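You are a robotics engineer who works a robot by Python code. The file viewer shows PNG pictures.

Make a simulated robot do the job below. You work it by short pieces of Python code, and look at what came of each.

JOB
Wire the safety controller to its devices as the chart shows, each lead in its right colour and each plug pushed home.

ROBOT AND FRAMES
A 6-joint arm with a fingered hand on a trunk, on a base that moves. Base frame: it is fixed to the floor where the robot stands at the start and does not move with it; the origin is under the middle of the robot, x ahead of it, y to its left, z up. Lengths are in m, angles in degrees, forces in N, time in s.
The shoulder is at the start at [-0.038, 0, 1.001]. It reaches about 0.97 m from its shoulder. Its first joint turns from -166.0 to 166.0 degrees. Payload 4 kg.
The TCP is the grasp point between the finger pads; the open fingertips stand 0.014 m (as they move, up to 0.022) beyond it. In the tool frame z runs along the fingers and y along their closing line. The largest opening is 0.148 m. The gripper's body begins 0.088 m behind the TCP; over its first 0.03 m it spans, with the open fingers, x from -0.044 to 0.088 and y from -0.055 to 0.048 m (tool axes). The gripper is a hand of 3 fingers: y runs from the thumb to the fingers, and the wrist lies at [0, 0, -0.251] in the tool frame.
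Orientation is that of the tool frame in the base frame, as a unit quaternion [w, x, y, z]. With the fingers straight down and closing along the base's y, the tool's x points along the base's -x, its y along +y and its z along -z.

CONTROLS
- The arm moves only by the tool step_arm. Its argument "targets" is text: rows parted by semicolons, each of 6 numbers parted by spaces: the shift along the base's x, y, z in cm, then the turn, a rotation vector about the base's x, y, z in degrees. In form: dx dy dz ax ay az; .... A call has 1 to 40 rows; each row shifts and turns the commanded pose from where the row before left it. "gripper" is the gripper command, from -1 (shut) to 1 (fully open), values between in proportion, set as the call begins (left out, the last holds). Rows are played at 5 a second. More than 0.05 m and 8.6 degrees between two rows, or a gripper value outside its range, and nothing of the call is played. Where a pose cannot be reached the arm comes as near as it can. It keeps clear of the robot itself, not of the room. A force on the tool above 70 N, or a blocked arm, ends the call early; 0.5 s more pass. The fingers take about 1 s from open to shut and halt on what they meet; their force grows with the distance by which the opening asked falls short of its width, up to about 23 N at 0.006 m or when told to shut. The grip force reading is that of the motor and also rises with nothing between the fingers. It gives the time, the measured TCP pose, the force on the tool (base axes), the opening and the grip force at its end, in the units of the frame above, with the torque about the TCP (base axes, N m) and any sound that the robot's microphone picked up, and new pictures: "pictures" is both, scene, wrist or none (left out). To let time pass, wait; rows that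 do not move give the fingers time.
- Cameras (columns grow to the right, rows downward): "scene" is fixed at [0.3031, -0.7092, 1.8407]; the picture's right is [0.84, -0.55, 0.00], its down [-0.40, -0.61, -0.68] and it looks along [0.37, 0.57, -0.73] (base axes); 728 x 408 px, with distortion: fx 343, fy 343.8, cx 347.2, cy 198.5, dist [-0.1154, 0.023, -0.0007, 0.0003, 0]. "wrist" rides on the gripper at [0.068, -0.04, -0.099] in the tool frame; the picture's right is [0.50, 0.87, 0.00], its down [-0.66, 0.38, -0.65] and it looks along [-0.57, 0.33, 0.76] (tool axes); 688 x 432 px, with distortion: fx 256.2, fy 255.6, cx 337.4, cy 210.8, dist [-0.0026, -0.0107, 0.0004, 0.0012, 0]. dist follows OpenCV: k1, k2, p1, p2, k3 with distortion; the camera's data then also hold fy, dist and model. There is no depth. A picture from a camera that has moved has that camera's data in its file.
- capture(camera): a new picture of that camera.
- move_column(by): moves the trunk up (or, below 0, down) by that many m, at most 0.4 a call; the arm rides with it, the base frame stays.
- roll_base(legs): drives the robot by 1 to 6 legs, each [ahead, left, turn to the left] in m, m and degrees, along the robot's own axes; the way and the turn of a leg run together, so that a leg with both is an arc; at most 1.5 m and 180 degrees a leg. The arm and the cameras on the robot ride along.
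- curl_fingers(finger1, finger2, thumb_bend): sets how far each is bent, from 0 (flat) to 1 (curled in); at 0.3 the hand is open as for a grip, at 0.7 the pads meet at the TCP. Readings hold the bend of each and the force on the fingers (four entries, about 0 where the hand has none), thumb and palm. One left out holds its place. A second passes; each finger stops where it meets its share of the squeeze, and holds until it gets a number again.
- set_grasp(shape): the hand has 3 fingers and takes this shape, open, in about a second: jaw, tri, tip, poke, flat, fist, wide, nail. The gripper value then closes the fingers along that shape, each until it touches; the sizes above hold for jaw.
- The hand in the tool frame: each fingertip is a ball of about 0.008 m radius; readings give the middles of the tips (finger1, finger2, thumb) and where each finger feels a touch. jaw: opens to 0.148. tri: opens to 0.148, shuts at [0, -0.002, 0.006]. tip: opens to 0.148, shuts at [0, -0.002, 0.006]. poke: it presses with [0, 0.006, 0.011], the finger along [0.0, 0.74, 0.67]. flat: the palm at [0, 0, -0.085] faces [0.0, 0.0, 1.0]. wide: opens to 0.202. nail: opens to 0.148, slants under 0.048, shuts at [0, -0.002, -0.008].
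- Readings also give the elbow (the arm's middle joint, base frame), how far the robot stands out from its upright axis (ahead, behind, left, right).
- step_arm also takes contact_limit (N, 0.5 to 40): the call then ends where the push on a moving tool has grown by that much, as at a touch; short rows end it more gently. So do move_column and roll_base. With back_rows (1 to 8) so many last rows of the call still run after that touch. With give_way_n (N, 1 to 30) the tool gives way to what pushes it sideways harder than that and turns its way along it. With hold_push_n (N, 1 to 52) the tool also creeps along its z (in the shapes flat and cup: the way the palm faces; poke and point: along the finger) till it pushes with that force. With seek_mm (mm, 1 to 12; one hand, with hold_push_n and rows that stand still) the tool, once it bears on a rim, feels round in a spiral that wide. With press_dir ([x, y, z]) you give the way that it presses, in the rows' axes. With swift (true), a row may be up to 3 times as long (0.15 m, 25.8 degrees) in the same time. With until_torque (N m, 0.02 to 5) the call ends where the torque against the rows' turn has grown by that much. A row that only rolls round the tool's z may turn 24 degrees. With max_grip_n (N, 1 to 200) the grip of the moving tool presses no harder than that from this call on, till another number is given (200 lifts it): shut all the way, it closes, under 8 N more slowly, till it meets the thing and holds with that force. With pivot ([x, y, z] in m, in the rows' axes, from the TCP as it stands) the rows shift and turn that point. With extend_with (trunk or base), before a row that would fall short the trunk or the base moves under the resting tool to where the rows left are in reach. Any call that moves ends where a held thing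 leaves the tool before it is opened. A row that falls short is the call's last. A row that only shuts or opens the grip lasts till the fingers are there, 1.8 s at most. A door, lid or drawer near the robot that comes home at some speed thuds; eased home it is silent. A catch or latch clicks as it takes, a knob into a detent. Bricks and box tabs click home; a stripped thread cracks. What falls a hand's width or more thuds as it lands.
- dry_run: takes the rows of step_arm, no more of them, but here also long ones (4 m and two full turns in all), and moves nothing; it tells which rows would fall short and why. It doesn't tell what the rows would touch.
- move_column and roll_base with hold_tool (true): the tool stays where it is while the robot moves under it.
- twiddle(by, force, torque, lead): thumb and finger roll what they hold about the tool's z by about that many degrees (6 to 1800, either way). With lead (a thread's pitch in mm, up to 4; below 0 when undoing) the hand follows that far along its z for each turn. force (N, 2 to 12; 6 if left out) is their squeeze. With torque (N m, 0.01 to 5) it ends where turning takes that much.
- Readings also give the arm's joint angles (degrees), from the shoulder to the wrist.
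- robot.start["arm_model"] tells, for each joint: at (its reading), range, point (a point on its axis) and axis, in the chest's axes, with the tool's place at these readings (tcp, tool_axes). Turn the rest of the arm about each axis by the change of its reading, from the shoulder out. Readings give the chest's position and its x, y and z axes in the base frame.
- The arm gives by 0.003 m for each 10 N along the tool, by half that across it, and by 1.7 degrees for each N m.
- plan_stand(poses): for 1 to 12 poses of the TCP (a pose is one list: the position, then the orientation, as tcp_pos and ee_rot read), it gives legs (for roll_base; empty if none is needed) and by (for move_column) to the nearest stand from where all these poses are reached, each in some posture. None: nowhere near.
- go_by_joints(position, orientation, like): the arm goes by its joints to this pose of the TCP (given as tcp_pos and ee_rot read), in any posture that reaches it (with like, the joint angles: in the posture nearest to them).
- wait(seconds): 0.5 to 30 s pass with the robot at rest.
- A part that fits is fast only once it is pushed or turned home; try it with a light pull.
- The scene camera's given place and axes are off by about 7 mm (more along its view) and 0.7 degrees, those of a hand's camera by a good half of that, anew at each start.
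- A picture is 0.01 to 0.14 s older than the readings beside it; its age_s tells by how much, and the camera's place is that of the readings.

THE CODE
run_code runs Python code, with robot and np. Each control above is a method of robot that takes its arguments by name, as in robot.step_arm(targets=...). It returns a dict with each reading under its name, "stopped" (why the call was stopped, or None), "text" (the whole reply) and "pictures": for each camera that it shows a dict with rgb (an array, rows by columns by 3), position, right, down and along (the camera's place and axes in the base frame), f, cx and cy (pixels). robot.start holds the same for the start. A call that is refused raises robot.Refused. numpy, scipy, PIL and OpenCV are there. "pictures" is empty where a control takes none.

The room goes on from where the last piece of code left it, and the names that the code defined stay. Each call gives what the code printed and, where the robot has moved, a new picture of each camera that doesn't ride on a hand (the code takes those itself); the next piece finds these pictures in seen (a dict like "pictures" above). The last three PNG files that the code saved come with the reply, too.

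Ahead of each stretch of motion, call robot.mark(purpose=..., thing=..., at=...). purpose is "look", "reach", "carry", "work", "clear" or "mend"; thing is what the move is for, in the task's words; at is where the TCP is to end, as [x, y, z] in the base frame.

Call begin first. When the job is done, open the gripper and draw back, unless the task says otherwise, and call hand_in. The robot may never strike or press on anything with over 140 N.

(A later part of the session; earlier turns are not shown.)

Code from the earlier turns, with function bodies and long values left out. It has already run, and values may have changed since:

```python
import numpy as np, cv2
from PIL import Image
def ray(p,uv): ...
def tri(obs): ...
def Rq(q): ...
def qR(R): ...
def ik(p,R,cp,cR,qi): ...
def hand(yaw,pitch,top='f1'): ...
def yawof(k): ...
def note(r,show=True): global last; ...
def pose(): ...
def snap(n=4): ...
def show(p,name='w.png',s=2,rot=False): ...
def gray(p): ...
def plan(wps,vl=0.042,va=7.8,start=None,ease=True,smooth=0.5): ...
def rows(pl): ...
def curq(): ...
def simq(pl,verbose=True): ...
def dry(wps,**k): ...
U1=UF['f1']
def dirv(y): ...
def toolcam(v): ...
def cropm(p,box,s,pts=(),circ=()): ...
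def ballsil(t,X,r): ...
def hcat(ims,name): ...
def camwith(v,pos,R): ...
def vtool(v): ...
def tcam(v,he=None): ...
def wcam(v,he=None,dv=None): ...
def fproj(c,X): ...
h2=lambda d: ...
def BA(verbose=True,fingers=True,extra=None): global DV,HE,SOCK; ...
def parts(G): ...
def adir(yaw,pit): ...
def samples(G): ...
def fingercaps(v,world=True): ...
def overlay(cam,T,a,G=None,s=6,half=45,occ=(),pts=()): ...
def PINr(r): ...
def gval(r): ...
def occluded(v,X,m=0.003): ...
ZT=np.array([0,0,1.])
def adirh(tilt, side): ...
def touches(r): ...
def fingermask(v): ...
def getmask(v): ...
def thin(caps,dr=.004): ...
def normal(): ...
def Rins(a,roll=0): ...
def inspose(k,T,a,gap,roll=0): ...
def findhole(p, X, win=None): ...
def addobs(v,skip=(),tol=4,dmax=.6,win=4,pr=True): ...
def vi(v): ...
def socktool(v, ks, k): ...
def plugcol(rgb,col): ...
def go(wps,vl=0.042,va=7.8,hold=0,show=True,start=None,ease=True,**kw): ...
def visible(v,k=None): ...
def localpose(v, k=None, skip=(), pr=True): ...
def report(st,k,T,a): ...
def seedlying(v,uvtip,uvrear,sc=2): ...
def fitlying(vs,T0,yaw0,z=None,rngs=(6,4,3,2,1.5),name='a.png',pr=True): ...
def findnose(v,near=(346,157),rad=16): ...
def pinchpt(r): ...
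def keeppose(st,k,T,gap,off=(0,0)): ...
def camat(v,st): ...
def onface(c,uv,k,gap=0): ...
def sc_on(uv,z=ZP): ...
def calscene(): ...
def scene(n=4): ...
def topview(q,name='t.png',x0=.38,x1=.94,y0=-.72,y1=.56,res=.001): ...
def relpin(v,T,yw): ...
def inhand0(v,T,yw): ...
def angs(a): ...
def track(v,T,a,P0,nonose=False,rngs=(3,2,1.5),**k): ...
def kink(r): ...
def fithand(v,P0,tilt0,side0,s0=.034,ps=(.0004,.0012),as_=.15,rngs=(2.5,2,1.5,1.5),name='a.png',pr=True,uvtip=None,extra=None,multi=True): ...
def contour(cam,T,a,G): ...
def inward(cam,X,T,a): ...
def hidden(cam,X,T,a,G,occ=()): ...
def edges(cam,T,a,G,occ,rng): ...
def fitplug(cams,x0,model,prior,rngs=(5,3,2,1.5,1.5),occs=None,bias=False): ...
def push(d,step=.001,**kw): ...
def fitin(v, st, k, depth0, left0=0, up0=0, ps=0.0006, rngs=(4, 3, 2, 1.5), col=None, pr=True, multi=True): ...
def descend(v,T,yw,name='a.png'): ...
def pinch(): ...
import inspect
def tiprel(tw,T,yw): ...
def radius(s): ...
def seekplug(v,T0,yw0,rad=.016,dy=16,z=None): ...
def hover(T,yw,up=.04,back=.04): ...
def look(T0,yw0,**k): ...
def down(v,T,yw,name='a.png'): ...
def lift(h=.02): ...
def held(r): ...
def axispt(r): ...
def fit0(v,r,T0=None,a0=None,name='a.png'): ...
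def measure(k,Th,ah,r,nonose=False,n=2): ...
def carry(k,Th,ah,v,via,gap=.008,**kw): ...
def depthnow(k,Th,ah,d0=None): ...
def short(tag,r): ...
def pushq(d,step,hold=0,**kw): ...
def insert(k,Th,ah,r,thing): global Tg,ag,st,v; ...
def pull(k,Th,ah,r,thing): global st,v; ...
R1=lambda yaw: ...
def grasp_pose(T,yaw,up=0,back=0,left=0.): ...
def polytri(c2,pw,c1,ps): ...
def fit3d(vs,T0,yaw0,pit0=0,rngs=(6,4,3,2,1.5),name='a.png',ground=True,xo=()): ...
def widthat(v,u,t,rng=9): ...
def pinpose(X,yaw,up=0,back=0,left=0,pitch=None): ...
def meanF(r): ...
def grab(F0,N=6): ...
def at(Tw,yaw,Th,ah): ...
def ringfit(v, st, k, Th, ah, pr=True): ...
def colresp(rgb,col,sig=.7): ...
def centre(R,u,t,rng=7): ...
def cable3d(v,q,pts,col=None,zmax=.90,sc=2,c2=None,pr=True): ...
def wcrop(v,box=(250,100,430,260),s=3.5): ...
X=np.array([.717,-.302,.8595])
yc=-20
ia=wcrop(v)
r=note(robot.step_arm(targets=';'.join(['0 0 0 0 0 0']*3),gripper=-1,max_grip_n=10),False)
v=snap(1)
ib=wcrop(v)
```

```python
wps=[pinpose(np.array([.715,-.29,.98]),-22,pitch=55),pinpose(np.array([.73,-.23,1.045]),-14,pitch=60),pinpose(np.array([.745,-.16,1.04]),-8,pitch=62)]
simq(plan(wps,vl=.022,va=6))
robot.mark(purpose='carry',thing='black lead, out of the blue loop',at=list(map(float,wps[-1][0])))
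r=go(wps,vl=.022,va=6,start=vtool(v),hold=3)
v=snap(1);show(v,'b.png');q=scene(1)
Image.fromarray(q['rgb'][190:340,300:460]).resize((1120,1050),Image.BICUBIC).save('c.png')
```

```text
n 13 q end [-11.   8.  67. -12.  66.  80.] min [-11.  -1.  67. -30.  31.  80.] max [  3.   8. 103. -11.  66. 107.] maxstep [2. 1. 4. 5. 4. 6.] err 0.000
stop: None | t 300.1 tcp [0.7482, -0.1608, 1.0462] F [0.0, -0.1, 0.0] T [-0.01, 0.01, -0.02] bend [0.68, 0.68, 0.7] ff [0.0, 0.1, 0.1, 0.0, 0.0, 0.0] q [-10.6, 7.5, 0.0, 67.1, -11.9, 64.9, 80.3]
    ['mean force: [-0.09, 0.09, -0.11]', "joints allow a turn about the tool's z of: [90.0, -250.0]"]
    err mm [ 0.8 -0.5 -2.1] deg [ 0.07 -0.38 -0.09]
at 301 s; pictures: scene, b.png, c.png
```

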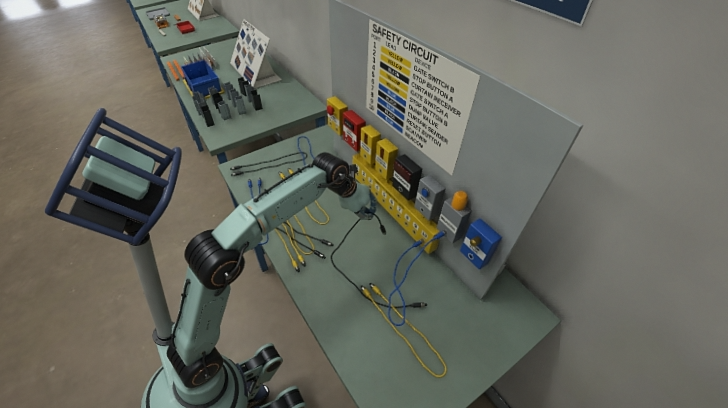

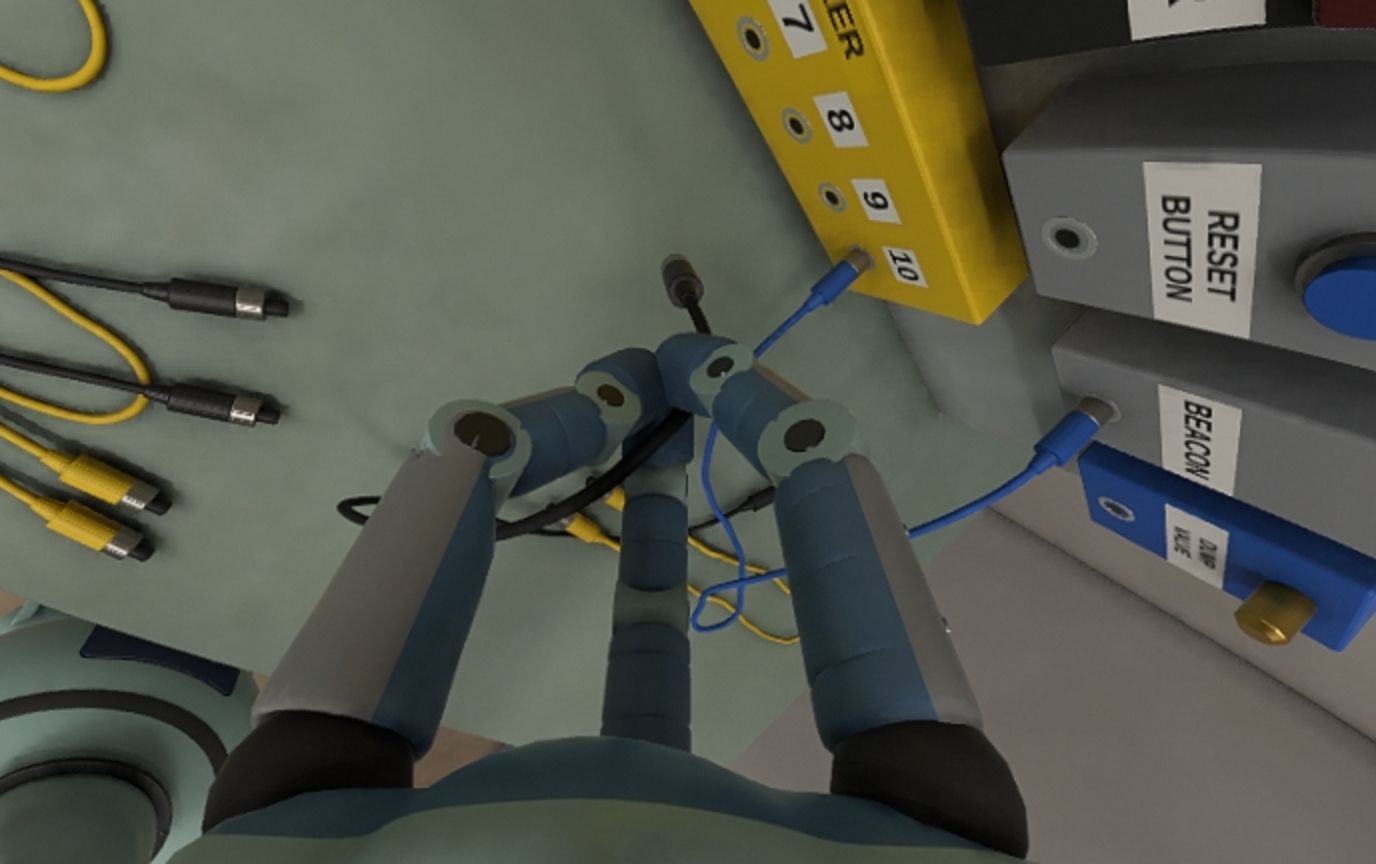

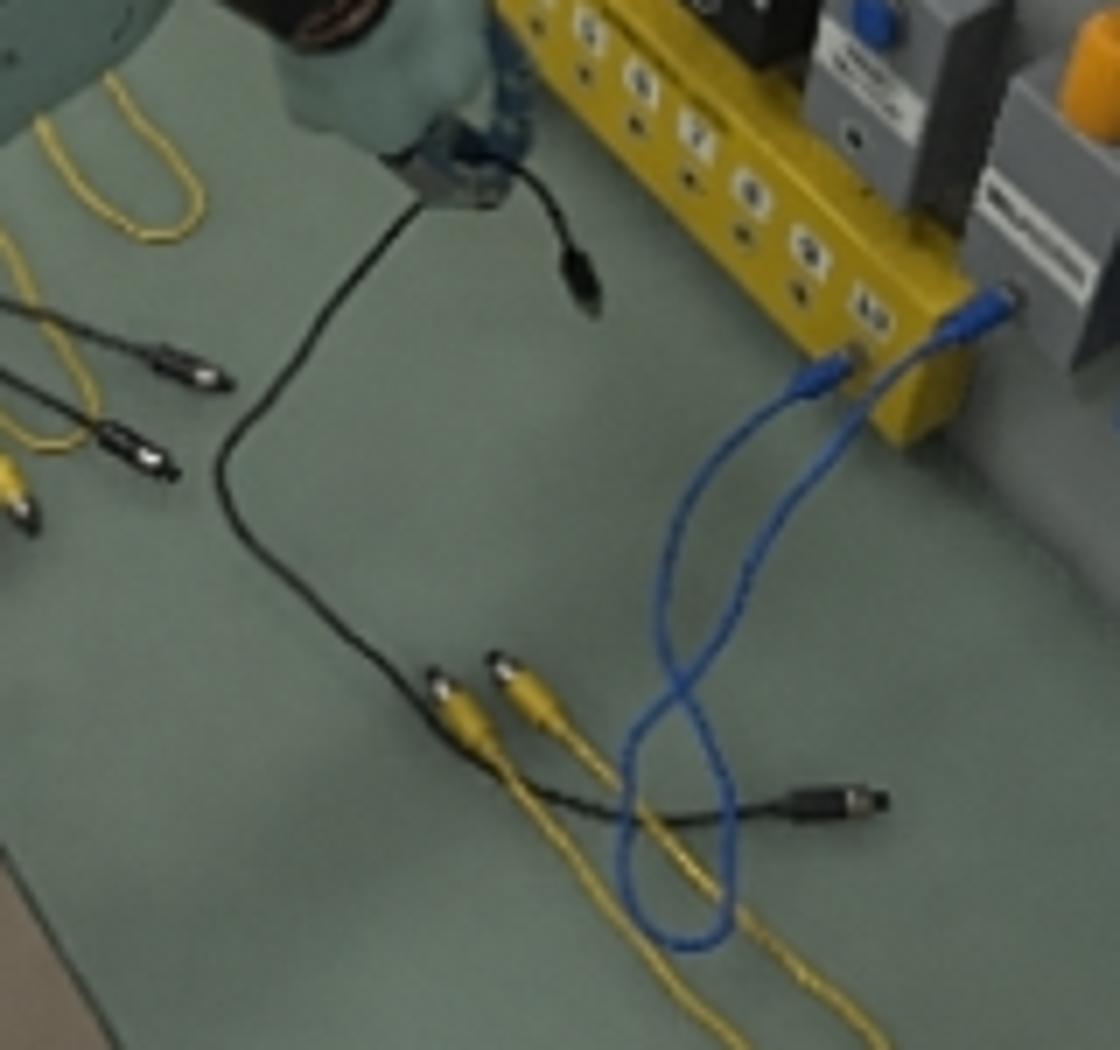

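```python
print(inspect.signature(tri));v=snap(2);q=scene(4);c=wcam(v)
def tri2(c1,u1,c2,u2):
    A=np.zeros((3,3));b=np.zeros(3)
    for c_,u in((c1,u1),(c2,u2)):
        d=np.ravel(ray(c_,np.array(u,float)));d=d/np.linalg.norm(d);M=np.eye(3)-np.outer(d,d);A+=M;b+=M@c_['position']
    X=np.linalg.solve(A,b);return X,[np.linalg.norm(fproj(c_,X)[0]-u).round(1) for c_,u in((c1,u1),(c2,u2))]
Xc,e1=tri2(c,(346.5,151),q,(380.7,224.3));Xt,e2=tri2(c,(337,132),q,(384.9,234.8));print(Xc,e1,Xt,e2,np.linalg.norm(Xt-Xc))
pp,RR=vtool(v);print('cage',pp+RR@[0,0,.006],'cone in tool',RR.T@(Xc-pp),'axis',(Xt-Xc)/np.linalg.norm(Xt-Xc))
hcat([wcrop(v,(280,100,420,260),4),Image.fromarray(q['rgb'][200:250,355:400]).resize((576,640),Image.BICUBIC)],'a.png')
```

```text
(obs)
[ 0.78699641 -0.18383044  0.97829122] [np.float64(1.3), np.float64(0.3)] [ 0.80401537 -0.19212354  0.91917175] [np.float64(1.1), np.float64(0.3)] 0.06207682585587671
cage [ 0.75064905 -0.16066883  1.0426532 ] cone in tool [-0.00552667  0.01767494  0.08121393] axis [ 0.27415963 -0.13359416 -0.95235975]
at 304 s; pictures: a.png
```

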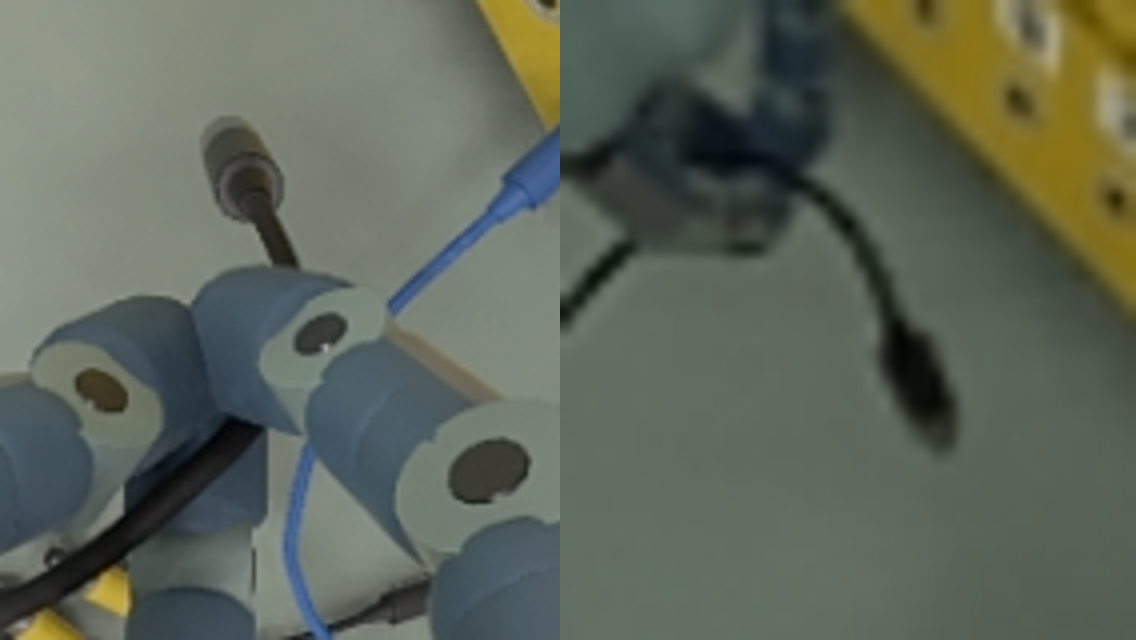

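```python
robot.mark(purpose='reach',thing='boot of the black lead plug',at=[.775,-.18,.905])
r=note(robot.curl_fingers(finger1=.59),False);print(r['fingertips'])
r=go([pinpose(np.array([.75,-.165,1.0]),-26,pitch=68)],vl=.02,va=7,start=vtool(v),hold=2,show=False);print(r['fingertips'])
v=snap(1);q=scene(1)
hcat([wcrop(v,(280,100,420,260),4),Image.fromarray(q['rgb'][205:265,350:404]).resize((576,640),Image.BICUBIC)],'a.png')
```

```text
[[0.0167, 0.0099, 0.0071], [-0.0043, 0.0074, 0.0105], [-0.0008, -0.0012, 0.0046]]
[[0.0235, 0.0144, 0.0062], [-0.0043, 0.0074, 0.0105], [-0.0003, -0.0002, 0.0053]]
at 307 s; pictures: scene, a.png
```

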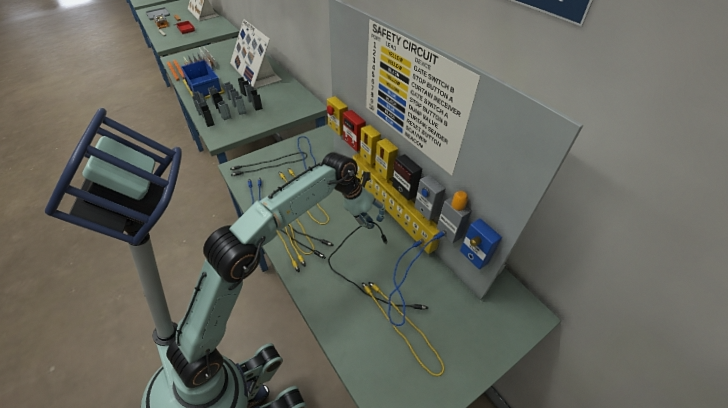

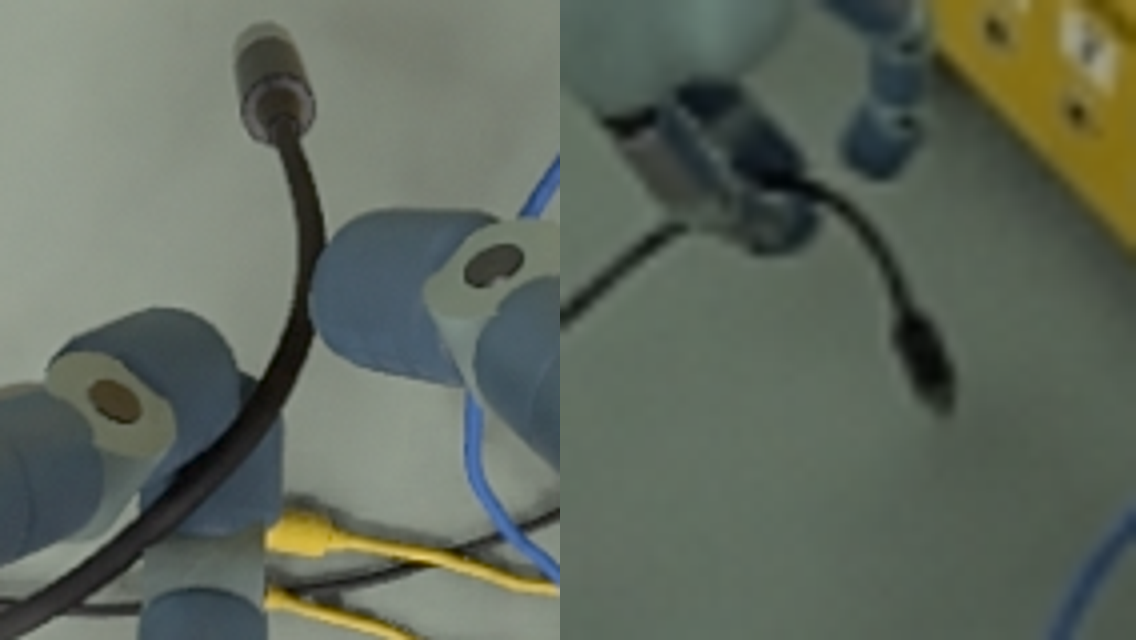

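```python
r=go([pinpose(np.array([.75,-.168,.992]),-26,pitch=44)],vl=.02,va=7.8,start=vtool(v),show=False)
r=note(robot.step_arm(targets=';'.join(['0 0 0 0 0 0']*3),gripper=gval(.0095),max_grip_n=10),False);print(r['fingertips'])
v=snap(1);q=scene(1);ia=hcat([wcrop(v,(280,100,420,260),3),Image.fromarray(q['rgb'][205:275,350:413]).resize((432,480),Image.BICUBIC)],'a.png')
r=go([pinpose(np.array([.757,-.173,.95]),-26,pitch=46),pinpose(np.array([.768,-.179,.925]),-26,pitch=48)],vl=.012,start=vtool(v),show=False,hold=1);short('down',r)
v=snap(1);q=scene(1);ib=hcat([wcrop(v,(280,100,420,260),3),Image.fromarray(q['rgb'][205:275,350:413]).resize((432,480),Image.BICUBIC)],'b.png')
```

```text
[[0.0088, 0.0056, 0.0057], [-0.0103, 0.0047, 0.0052], [0.0003, -0.0092, 0.0061]]
down | t 315.4 stop False F [0.3, -0.2, 0.2] ff [0.0, 0.1, 0.0, 0.1, 0.0, 0.0] []
at 316 s; pictures: scene, a.png, b.png
```

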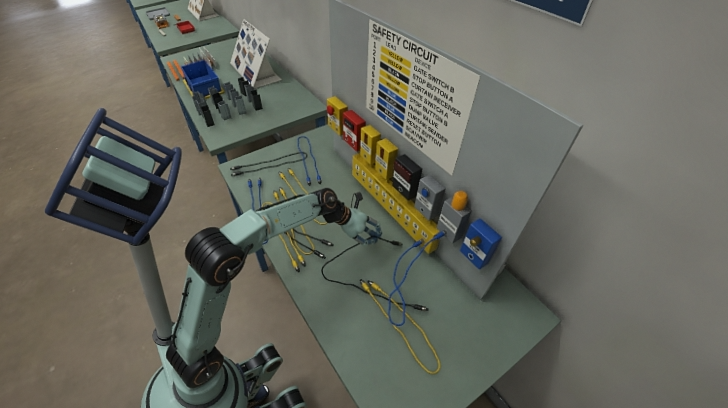

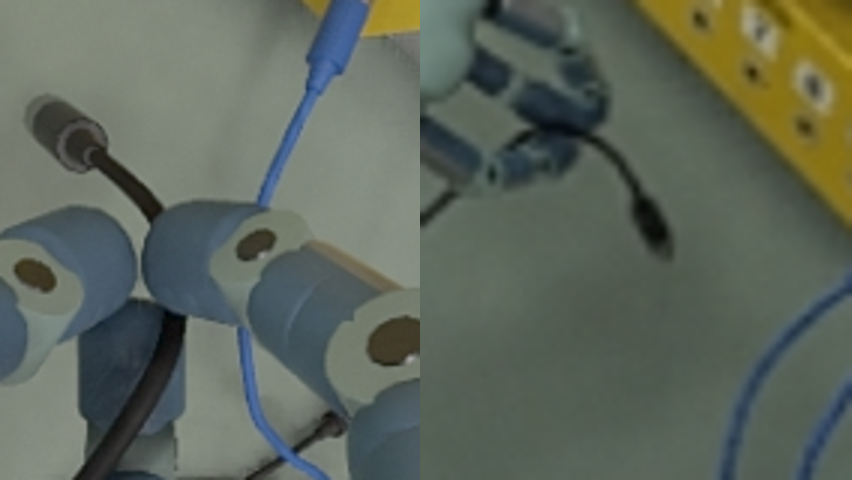

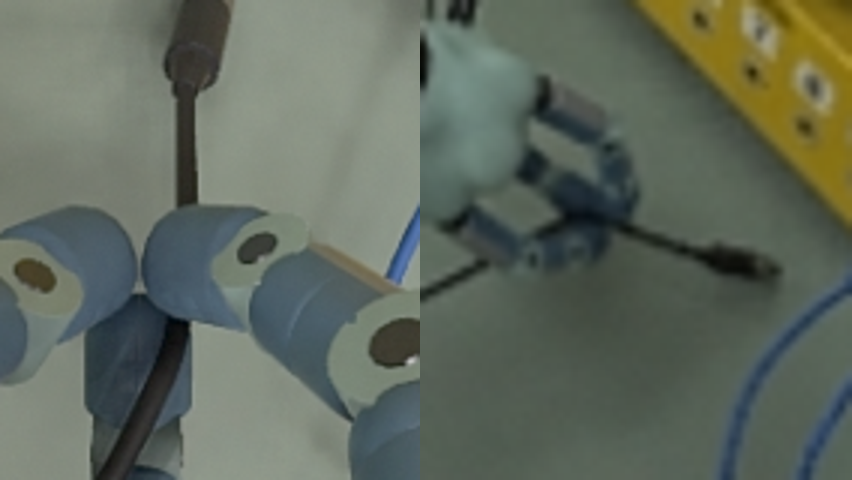

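```python
robot.mark(purpose='carry',thing='black lead plug to the free patch',at=[.68,-.15,.89])
r=go([pinpose(np.array([.72,-.16,.91]),-22,pitch=52),pinpose(np.array([.685,-.15,.876]),-20,pitch=58)],vl=.022,start=vtool(v),show=False)
r=note(robot.step_arm(targets='0 0 -.3 0 0 0;0 .2 0 0 0 0;0 .3 0 0 0 0',gripper=gval(.03),max_grip_n=10),False)
v=snap(1);ia=wcrop(v,(220,20,460,300),2.5)
robot.mark(purpose='reach',thing='black lead plug',at=[.76,-.18,.87])
p0,R0=pose()
wps=[(p0+[0,.002,.03],hand(-20,64)),(np.array([.745,-.17,.925]),hand(-20,84))];simq(plan(wps))
r=go(wps,vl=.03,start=vtool(v),hold=1)
v=snap(2);show(v,'b.png');ia.save('a.png')
```

```text
n 5 q end [-7. 23. 57. -4. 81. 87.] min [-17.   3.  57. -30.  44.  87.] max [ -7.  23.  99.  -4.  81. 113.] maxstep [ 3.  7. 13. 11. 11. 11.] err 0.000
stop: None | t 320.4 tcp [0.7461, -0.1705, 0.9228] F [-0.5, 0.9, -0.1] T [0.0, -0.03, -0.03] bend [0.58, 0.58, 0.58] ff [0.0, 0.0, 0.0, 0.0, 0.1, 0.0] q [-6.6, 23.3, 0.0, 57.0, -4.3, 80.5, 86.7]
    ["joints allow a turn about the tool's z of: [80.0, -260.0]"]
    err mm [ 1.1 -0.5 -2.2] deg [ 0.01 -0.06  0.11]
at 320 s; pictures: scene, b.png, a.png
```

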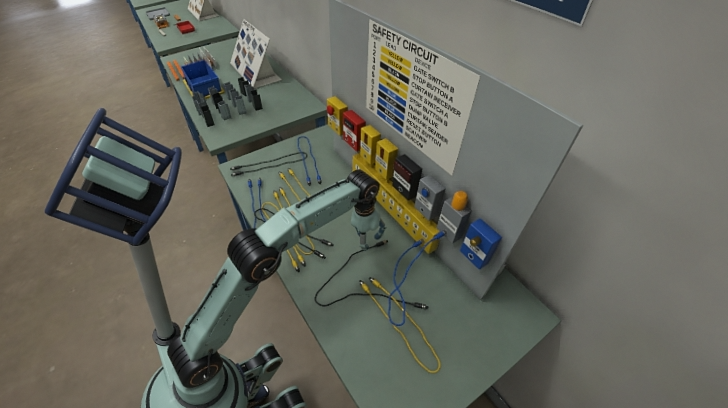

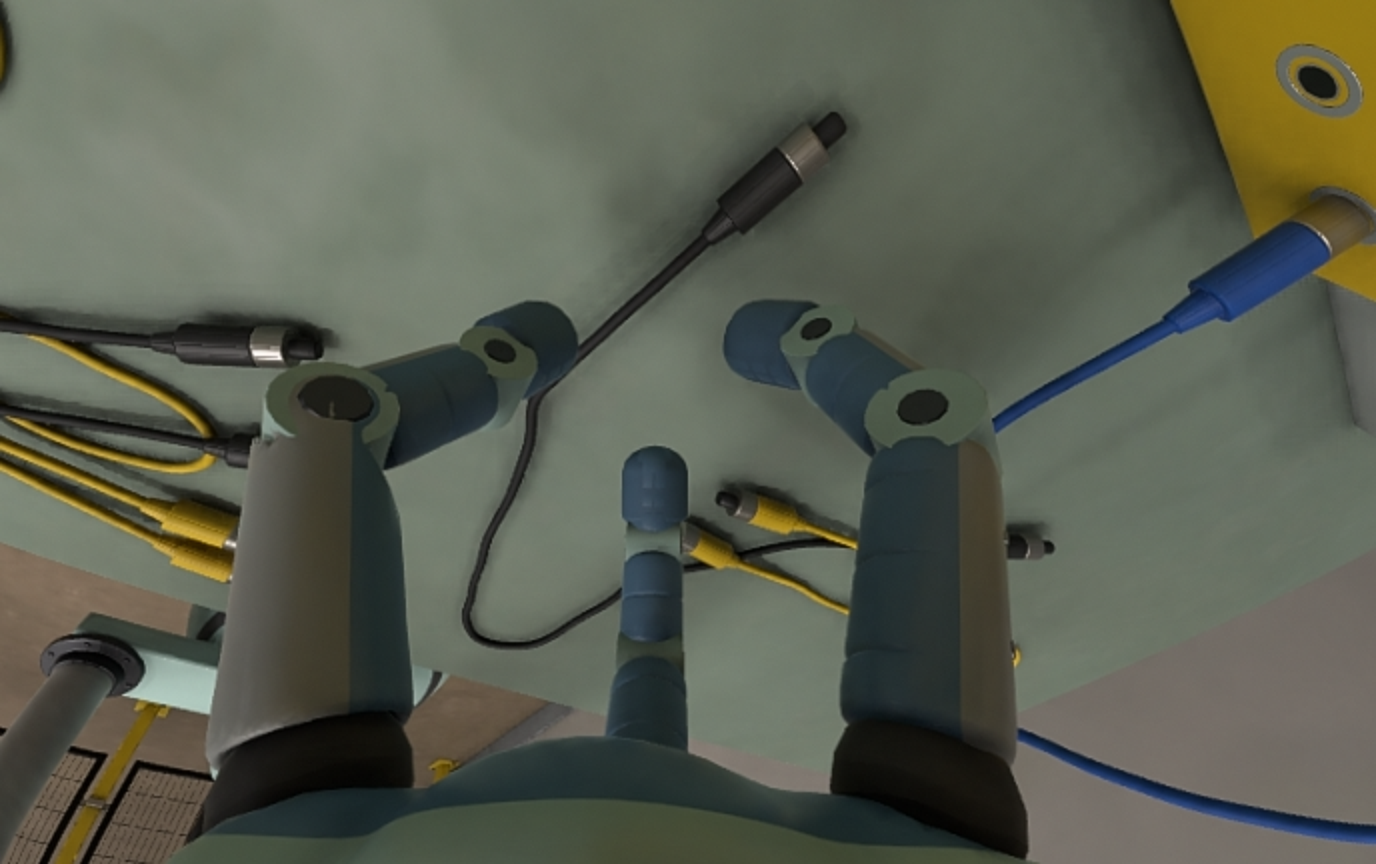

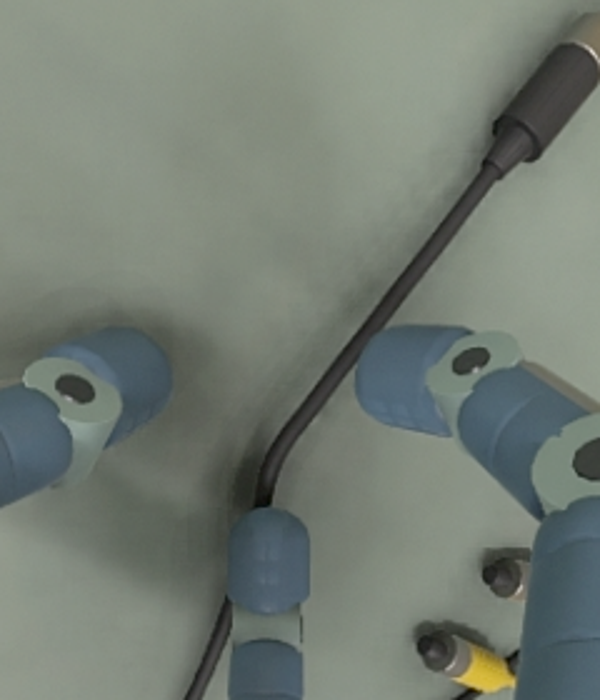

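```python
T0,y0=seedlying(v,(840,120),(708,236));T,yw=fitlying([v],T0,y0,rngs=(4,3,2,1.5),name=None);vh=v
r=note(robot.curl_fingers(finger1=.484,finger2=.643,thumb_bend=.643),False);print(r['fingertips'],r['bend'])
ZB=.8503;PV=88
def nosepose(T,yw,fwd=0,h=.019,left=0,tip=None):
    R=hand(yw,PV);tip=U1*.048+ZT*.006 if tip is None else tip
    return np.r_[T[:2],ZB+h]+dirv(yw)*(fwd-.0006)+dirv(yw+90)*left-R@tip,R
f1=np.array(r['fingertips'][0]);f1=U1*(f1@U1)+ZT*f1[2];print(f1@U1)
r=go([nosepose(T,yw,h=.04,tip=f1),nosepose(T,yw,h=.025,tip=f1)],vl=.02,start=vtool(v),hold=1)
v=snap(3);pp,RR=vtool(v);tw=pp+v['tips']@RR.T;T,yw=fitlying([v],T,yw,rngs=(4,3,2,1.5));tiprel(tw,T,yw);show(v,'b.png')
```

```text
plug tip [ 0.8278 -0.1803] yaw -8.1 71 60
[[0.041, 0.0238, 0.0055], [-0.0173, 0.0099, 0.0059], [-0.0003, -0.0184, 0.006]] [0.49, 0.64, 0.64]
0.04740699184471191
stop: None | t 323.2 tcp [0.7797, -0.1752, 0.8789] F [0.5, -0.4, 0.1] T [0.01, -0.02, -0.01] bend [0.48, 0.64, 0.64] ff [0.1, 0.0, 0.0, 0.1, 0.0, 0.0] q [-4.6, 34.6, 0.0, 43.7, -1.5, 85.9, 72.8]
    ["joints allow a turn about the tool's z of: [100.0, -240.0]"]
    err mm [-0.4 -1.7 -0.2] deg [ 0.09 -0.04 -0.2 ]
plug tip [ 0.8273 -0.1811] yaw -8.1 54 50
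f1 s 0.4 left 0.7 up 17.6
f2 s 58.5 left -17.1 up 15.9
th s 57.8 left 15.9 up 15.9
at 323 s; pictures: scene, a.png, b.png
```

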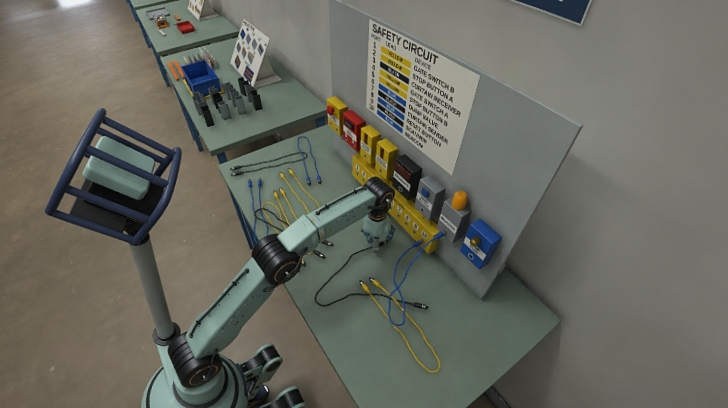

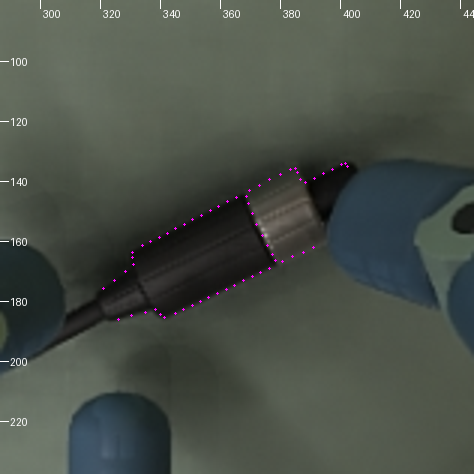

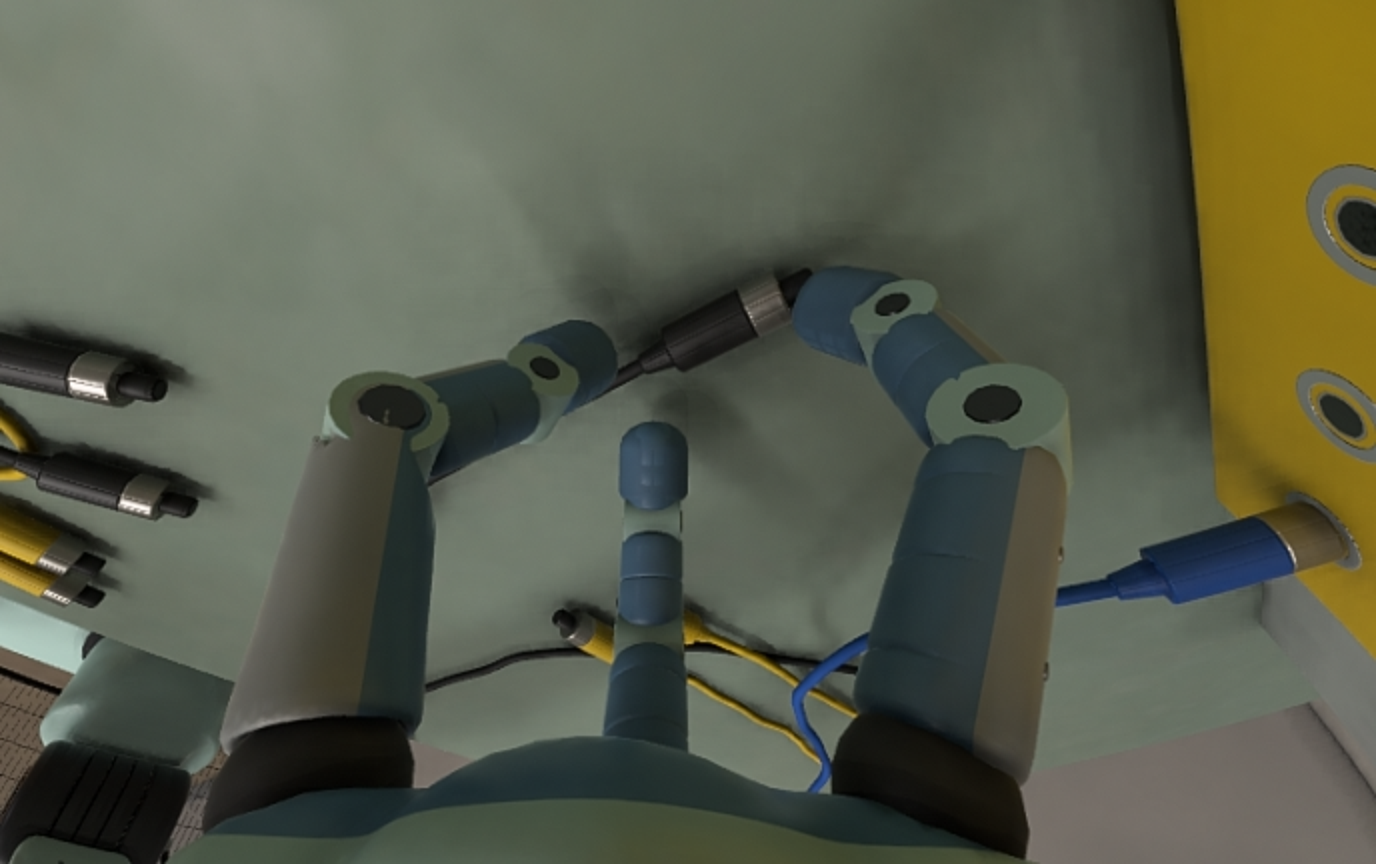

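```python
robot.mark(purpose='reach',thing='black lead plug: tip it up by its nose',at=list(map(float,nosepose(T,yw,.007,.0135,tip=f1)[0])))
def steps(wps,start,hold=0,**kw):
    return note(robot.step_arm(targets='; '.join(rows((wps,start))+['0 0 0 0 0 0']*hold),**kw),False)
r=steps([nosepose(T,yw,f,h,tip=f1) for f,h in((0,.021),(.0005,.0188),(.0037,.0168),(.007,.0137))],vtool(v),hold=1);short('press',r);print(touches(r),r['fingertips'])
v=snap(3);pp,RR=vtool(v);tw=pp+v['tips']@RR.T
T3,y3,p3=fit3d([v],T+[0,0,-.003]+dirv(yw)*.002,yw,-20,rngs=(6,4,3,2,1.5));print(tw.round(4))
a3=adir(*np.radians([y3,p3]))
def tiprel3(tw,T3,a3):
    l=np.cross([0,0,1.],a3);l/=np.linalg.norm(l);u=np.cross(a3,l)
    for nm,t in zip(('f1','f2','th'),tw): print(nm,'s %.1f left %.1f up %.1f'%(-(t-T3)@a3*1e3,(t-T3)@l*1e3,(t-T3)@u*1e3))
tiprel3(tw,T3,a3);show(v,'b.png')
```

```text
press | t 324.6 stop False F [0.8, -0.7, 2.2] ff [1.4, 0.1, 0.1, 0.1, 0.0, 0.0] []
[[0.0376, 0.0212, 0.0101], None, None] [[0.0428, 0.0235, 0.0052], [-0.0173, 0.0099, 0.0059], [-0.0003, -0.0184, 0.006]]
tip [ 0.8273 -0.1809  0.8561] yaw -8.0 pitch -12.7 54 49 cone [ 0.7819 -0.1745  0.8664]
[[ 0.8352 -0.182   0.8652]
 [ 0.7744 -0.1916  0.8624]
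 [ 0.7798 -0.159   0.8623]]
f1 s -5.8 left -0.1 up 10.6
f2 s 51.0 left -18.0 up -5.0
th s 50.3 left 15.0 up -4.9
at 325 s; pictures: scene, a.png, b.png
```

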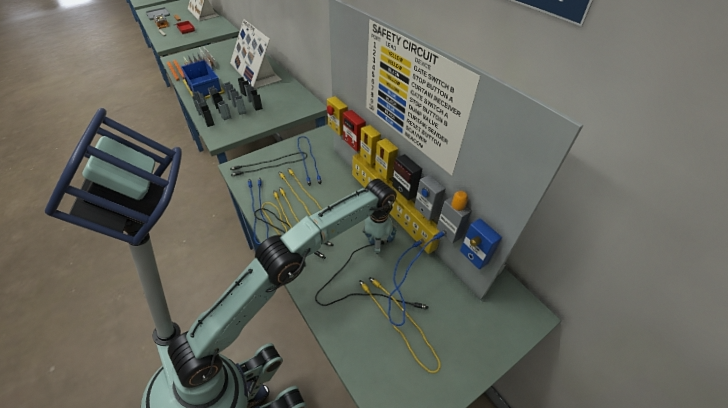

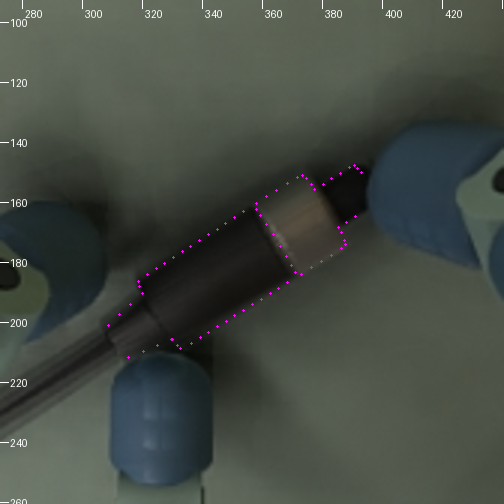

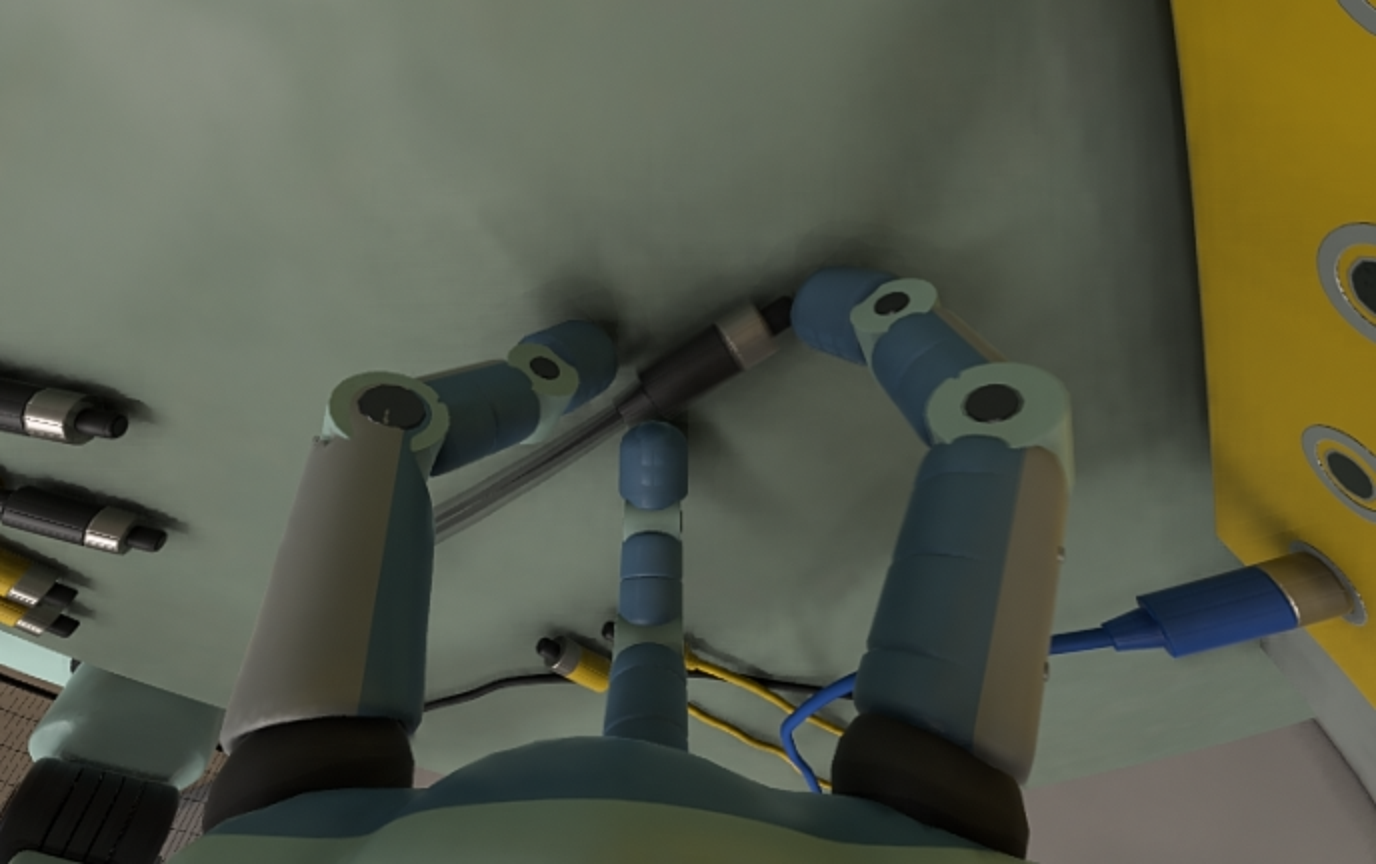

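```python
v=snap(2);pp,RR=vtool(v);tw=pp+v['tips']@RR.T
T3,y3,p3=fit3d([v],T3,y3,p3,rngs=(8,5,3,2,1.5));a3=adir(*np.radians([y3,p3]));tiprel3(tw,T3,a3);show(v,'b.png')
```

```text
tip [ 0.8279 -0.1809  0.8559] yaw -6.9 pitch -13.6 61 56 cone [ 0.7825 -0.1754  0.867 ]
f1 s -5.1 left -0.2 up 10.7
f2 s 51.8 left -17.0 up -6.0
th s 50.5 left 16.0 up -5.7
at 325 s; pictures: a.png, b.png
```

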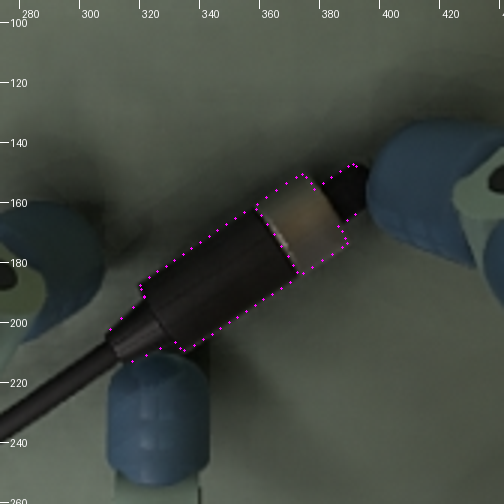

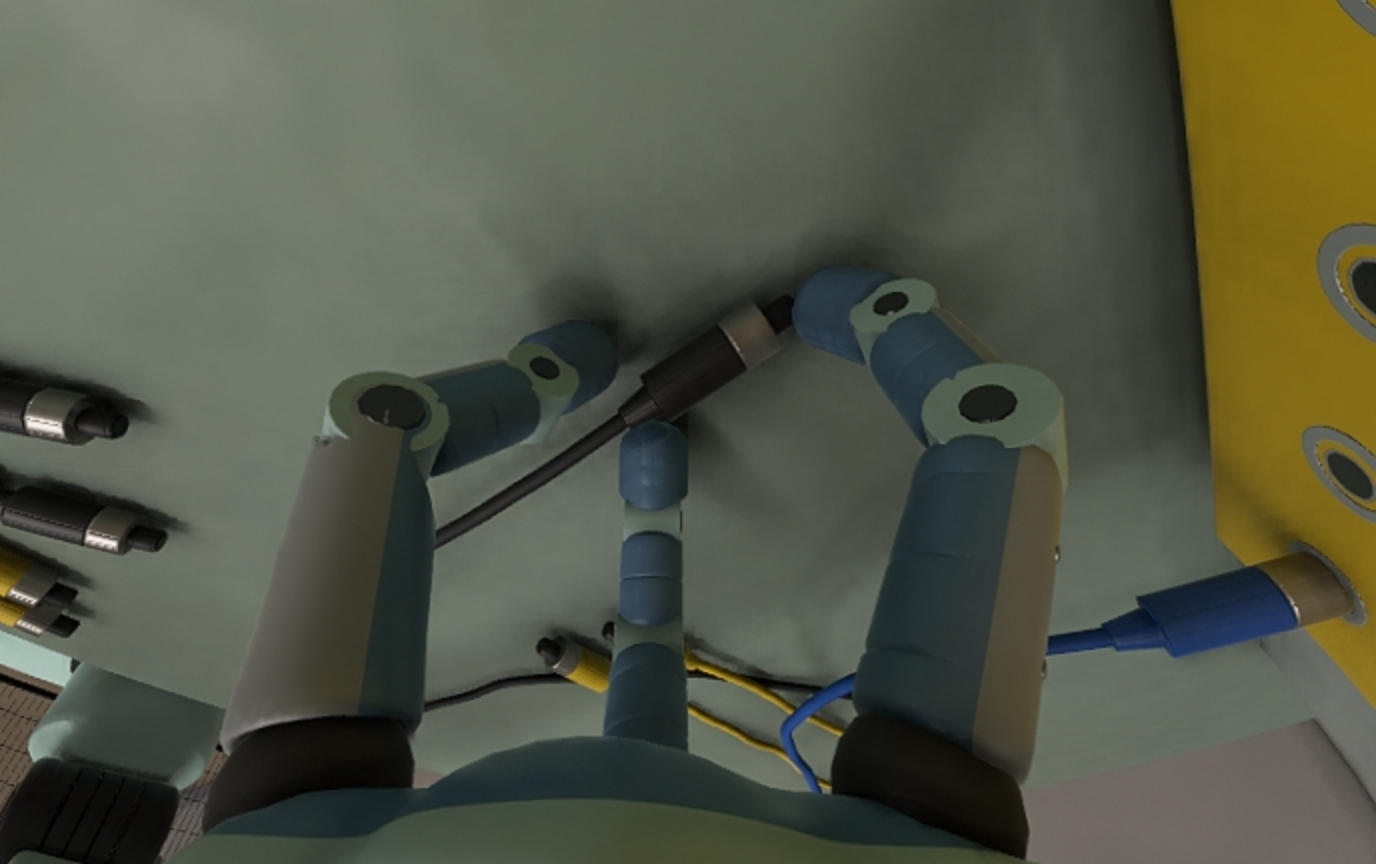

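```python
d=-dirv(yw)*.2+[0,0,-.1]
r=note(robot.step_arm(targets='%.3f %.3f %.3f 0 0 0'%tuple(d)),False)
r=note(robot.curl_fingers(finger2=.715,thumb_bend=.715),False);short('pair',r);print(touches(r),r['fingertips'])
v=snap(2);pp,RR=vtool(v);tw=pp+v['tips']@RR.T
T3,y3,p3=fit3d([v],T3,y3,p3-3,rngs=(8,5,3,2,1.5));a3=adir(*np.radians([y3,p3]));tiprel3(tw,T3,a3);show(v,'b.png')
```

```text
pair | t 327.1 stop False F [-1.9, 0.4, 2.5] ff [2.2, 2.8, 0.0, 0.0, 4.8, 0.0] []
   kink f2 4 thumb -49 mean -23 tips [[0.0439, 0.0255, 0.0075], [-0.0109, 0.0078, 0.0073], [-0.0006, -0.0087, 0.0066]] open 0.0403 grip 5.1
[[0.0377, 0.0226, 0.0085], [-0.007, 0.0027, 0.009], [0.0022, -0.004, 0.0078]] [[0.0439, 0.0255, 0.0075], [-0.0109, 0.0078, 0.0073], [-0.0006, -0.0087, 0.0066]]
tip [ 0.8258 -0.1815  0.8562] yaw -5.9 pitch -2.8 49 47 cone [ 0.7791 -0.1767  0.8585]
f1 s -8.8 left -0.1 up 6.5
f2 s 47.7 left -9.9 up 1.9
th s 46.3 left 9.5 up 2.8
at 327 s; pictures: scene, a.png, b.png
```

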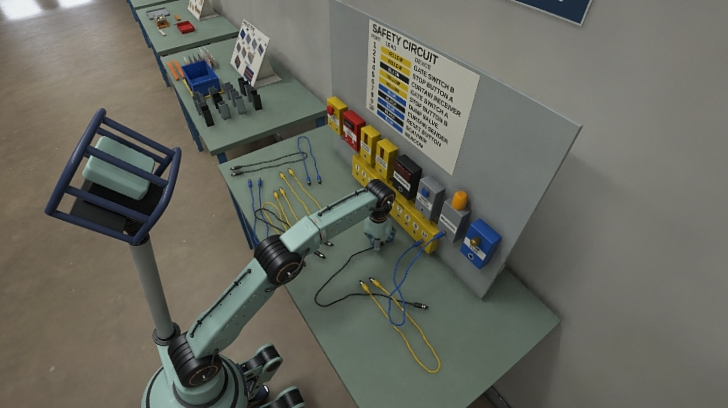

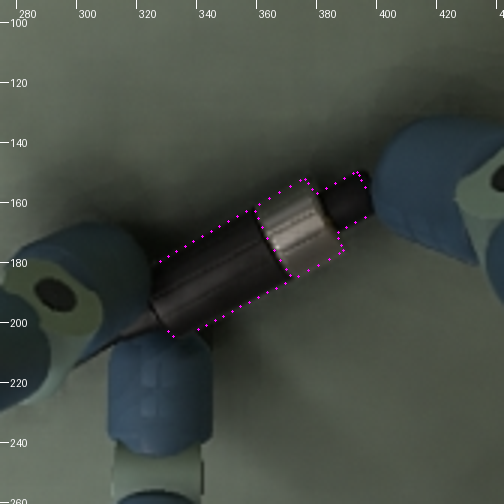

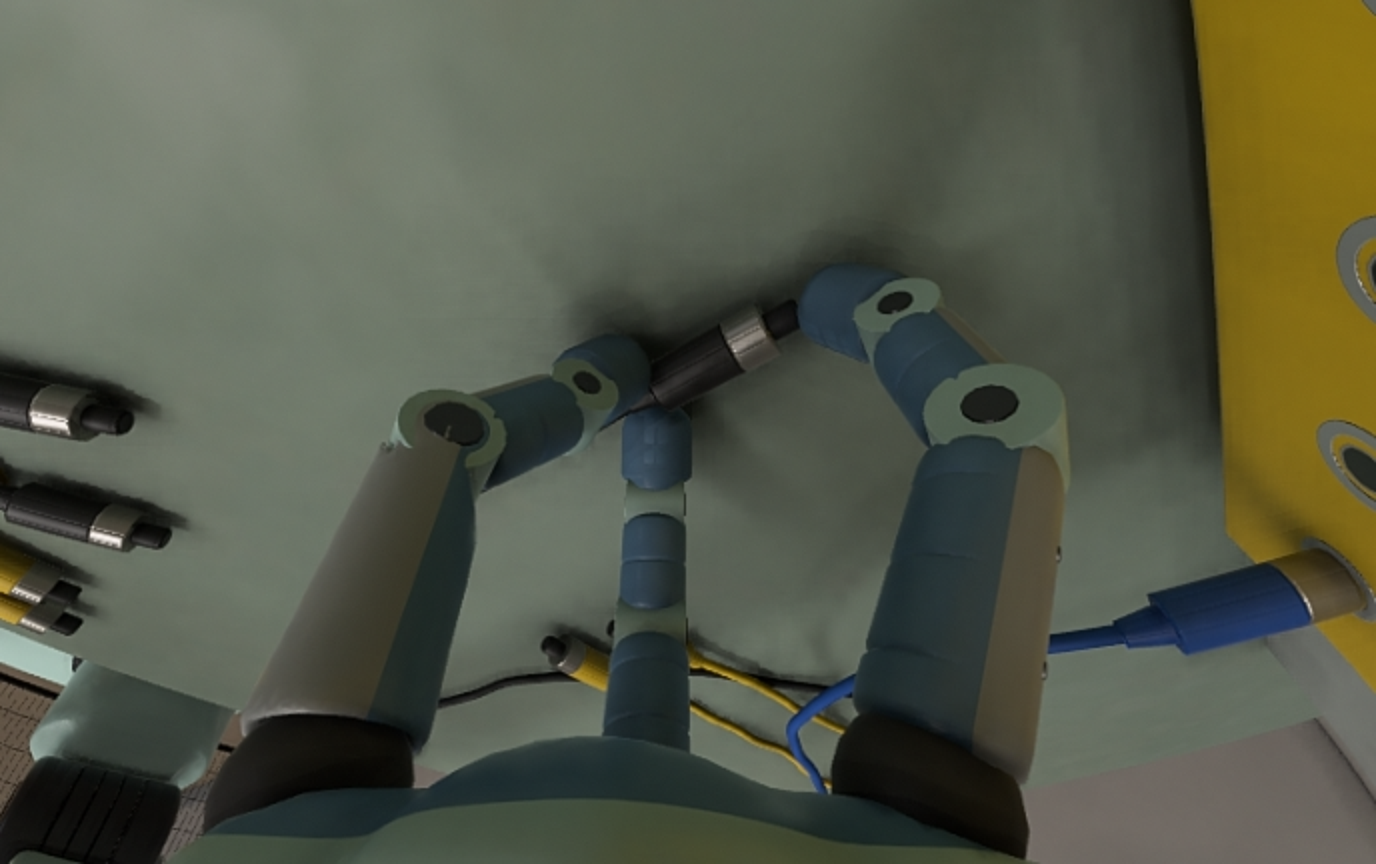

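```python
robot.mark(purpose='mend',thing='black lead plug',at=list(map(float,nosepose(T,yw,0,.025,tip=f1)[0])))
r=note(robot.curl_fingers(finger2=.64,thumb_bend=.64),False);print(r['fingertips'])
r=note(robot.step_arm(targets='.05 0 .6 0 0 0;-.8 .1 .6 0 0 0;0 0 0 0 0 0'),False);print(r['fingertips'],r['finger forces'])
v=snap(3);pp,RR=vtool(v);tw=pp+v['tips']@RR.T;T,yw=fitlying([v],T3,y3,rngs=(6,4,3,2,1.5));tiprel(tw,T,yw)
```

```text
[[0.041, 0.0234, 0.0061], [-0.0131, 0.0078, 0.0076], [-0.0002, -0.0194, 0.0066]]
[[0.041, 0.0234, 0.0061], [-0.0166, 0.0102, 0.0074], [-0.0001, -0.0198, 0.0061]] [0.0, 0.0, 0.0, 0.0, 0.0, 0.0]
plug tip [ 0.8227 -0.18  ] yaw -7.9 56 51
f1 s -1.1 left -1.1 up 17.6
f2 s 55.4 left -18.1 up 14.3
th s 55.9 left 16.2 up 15.7
at 329 s; pictures: scene, a.png
```

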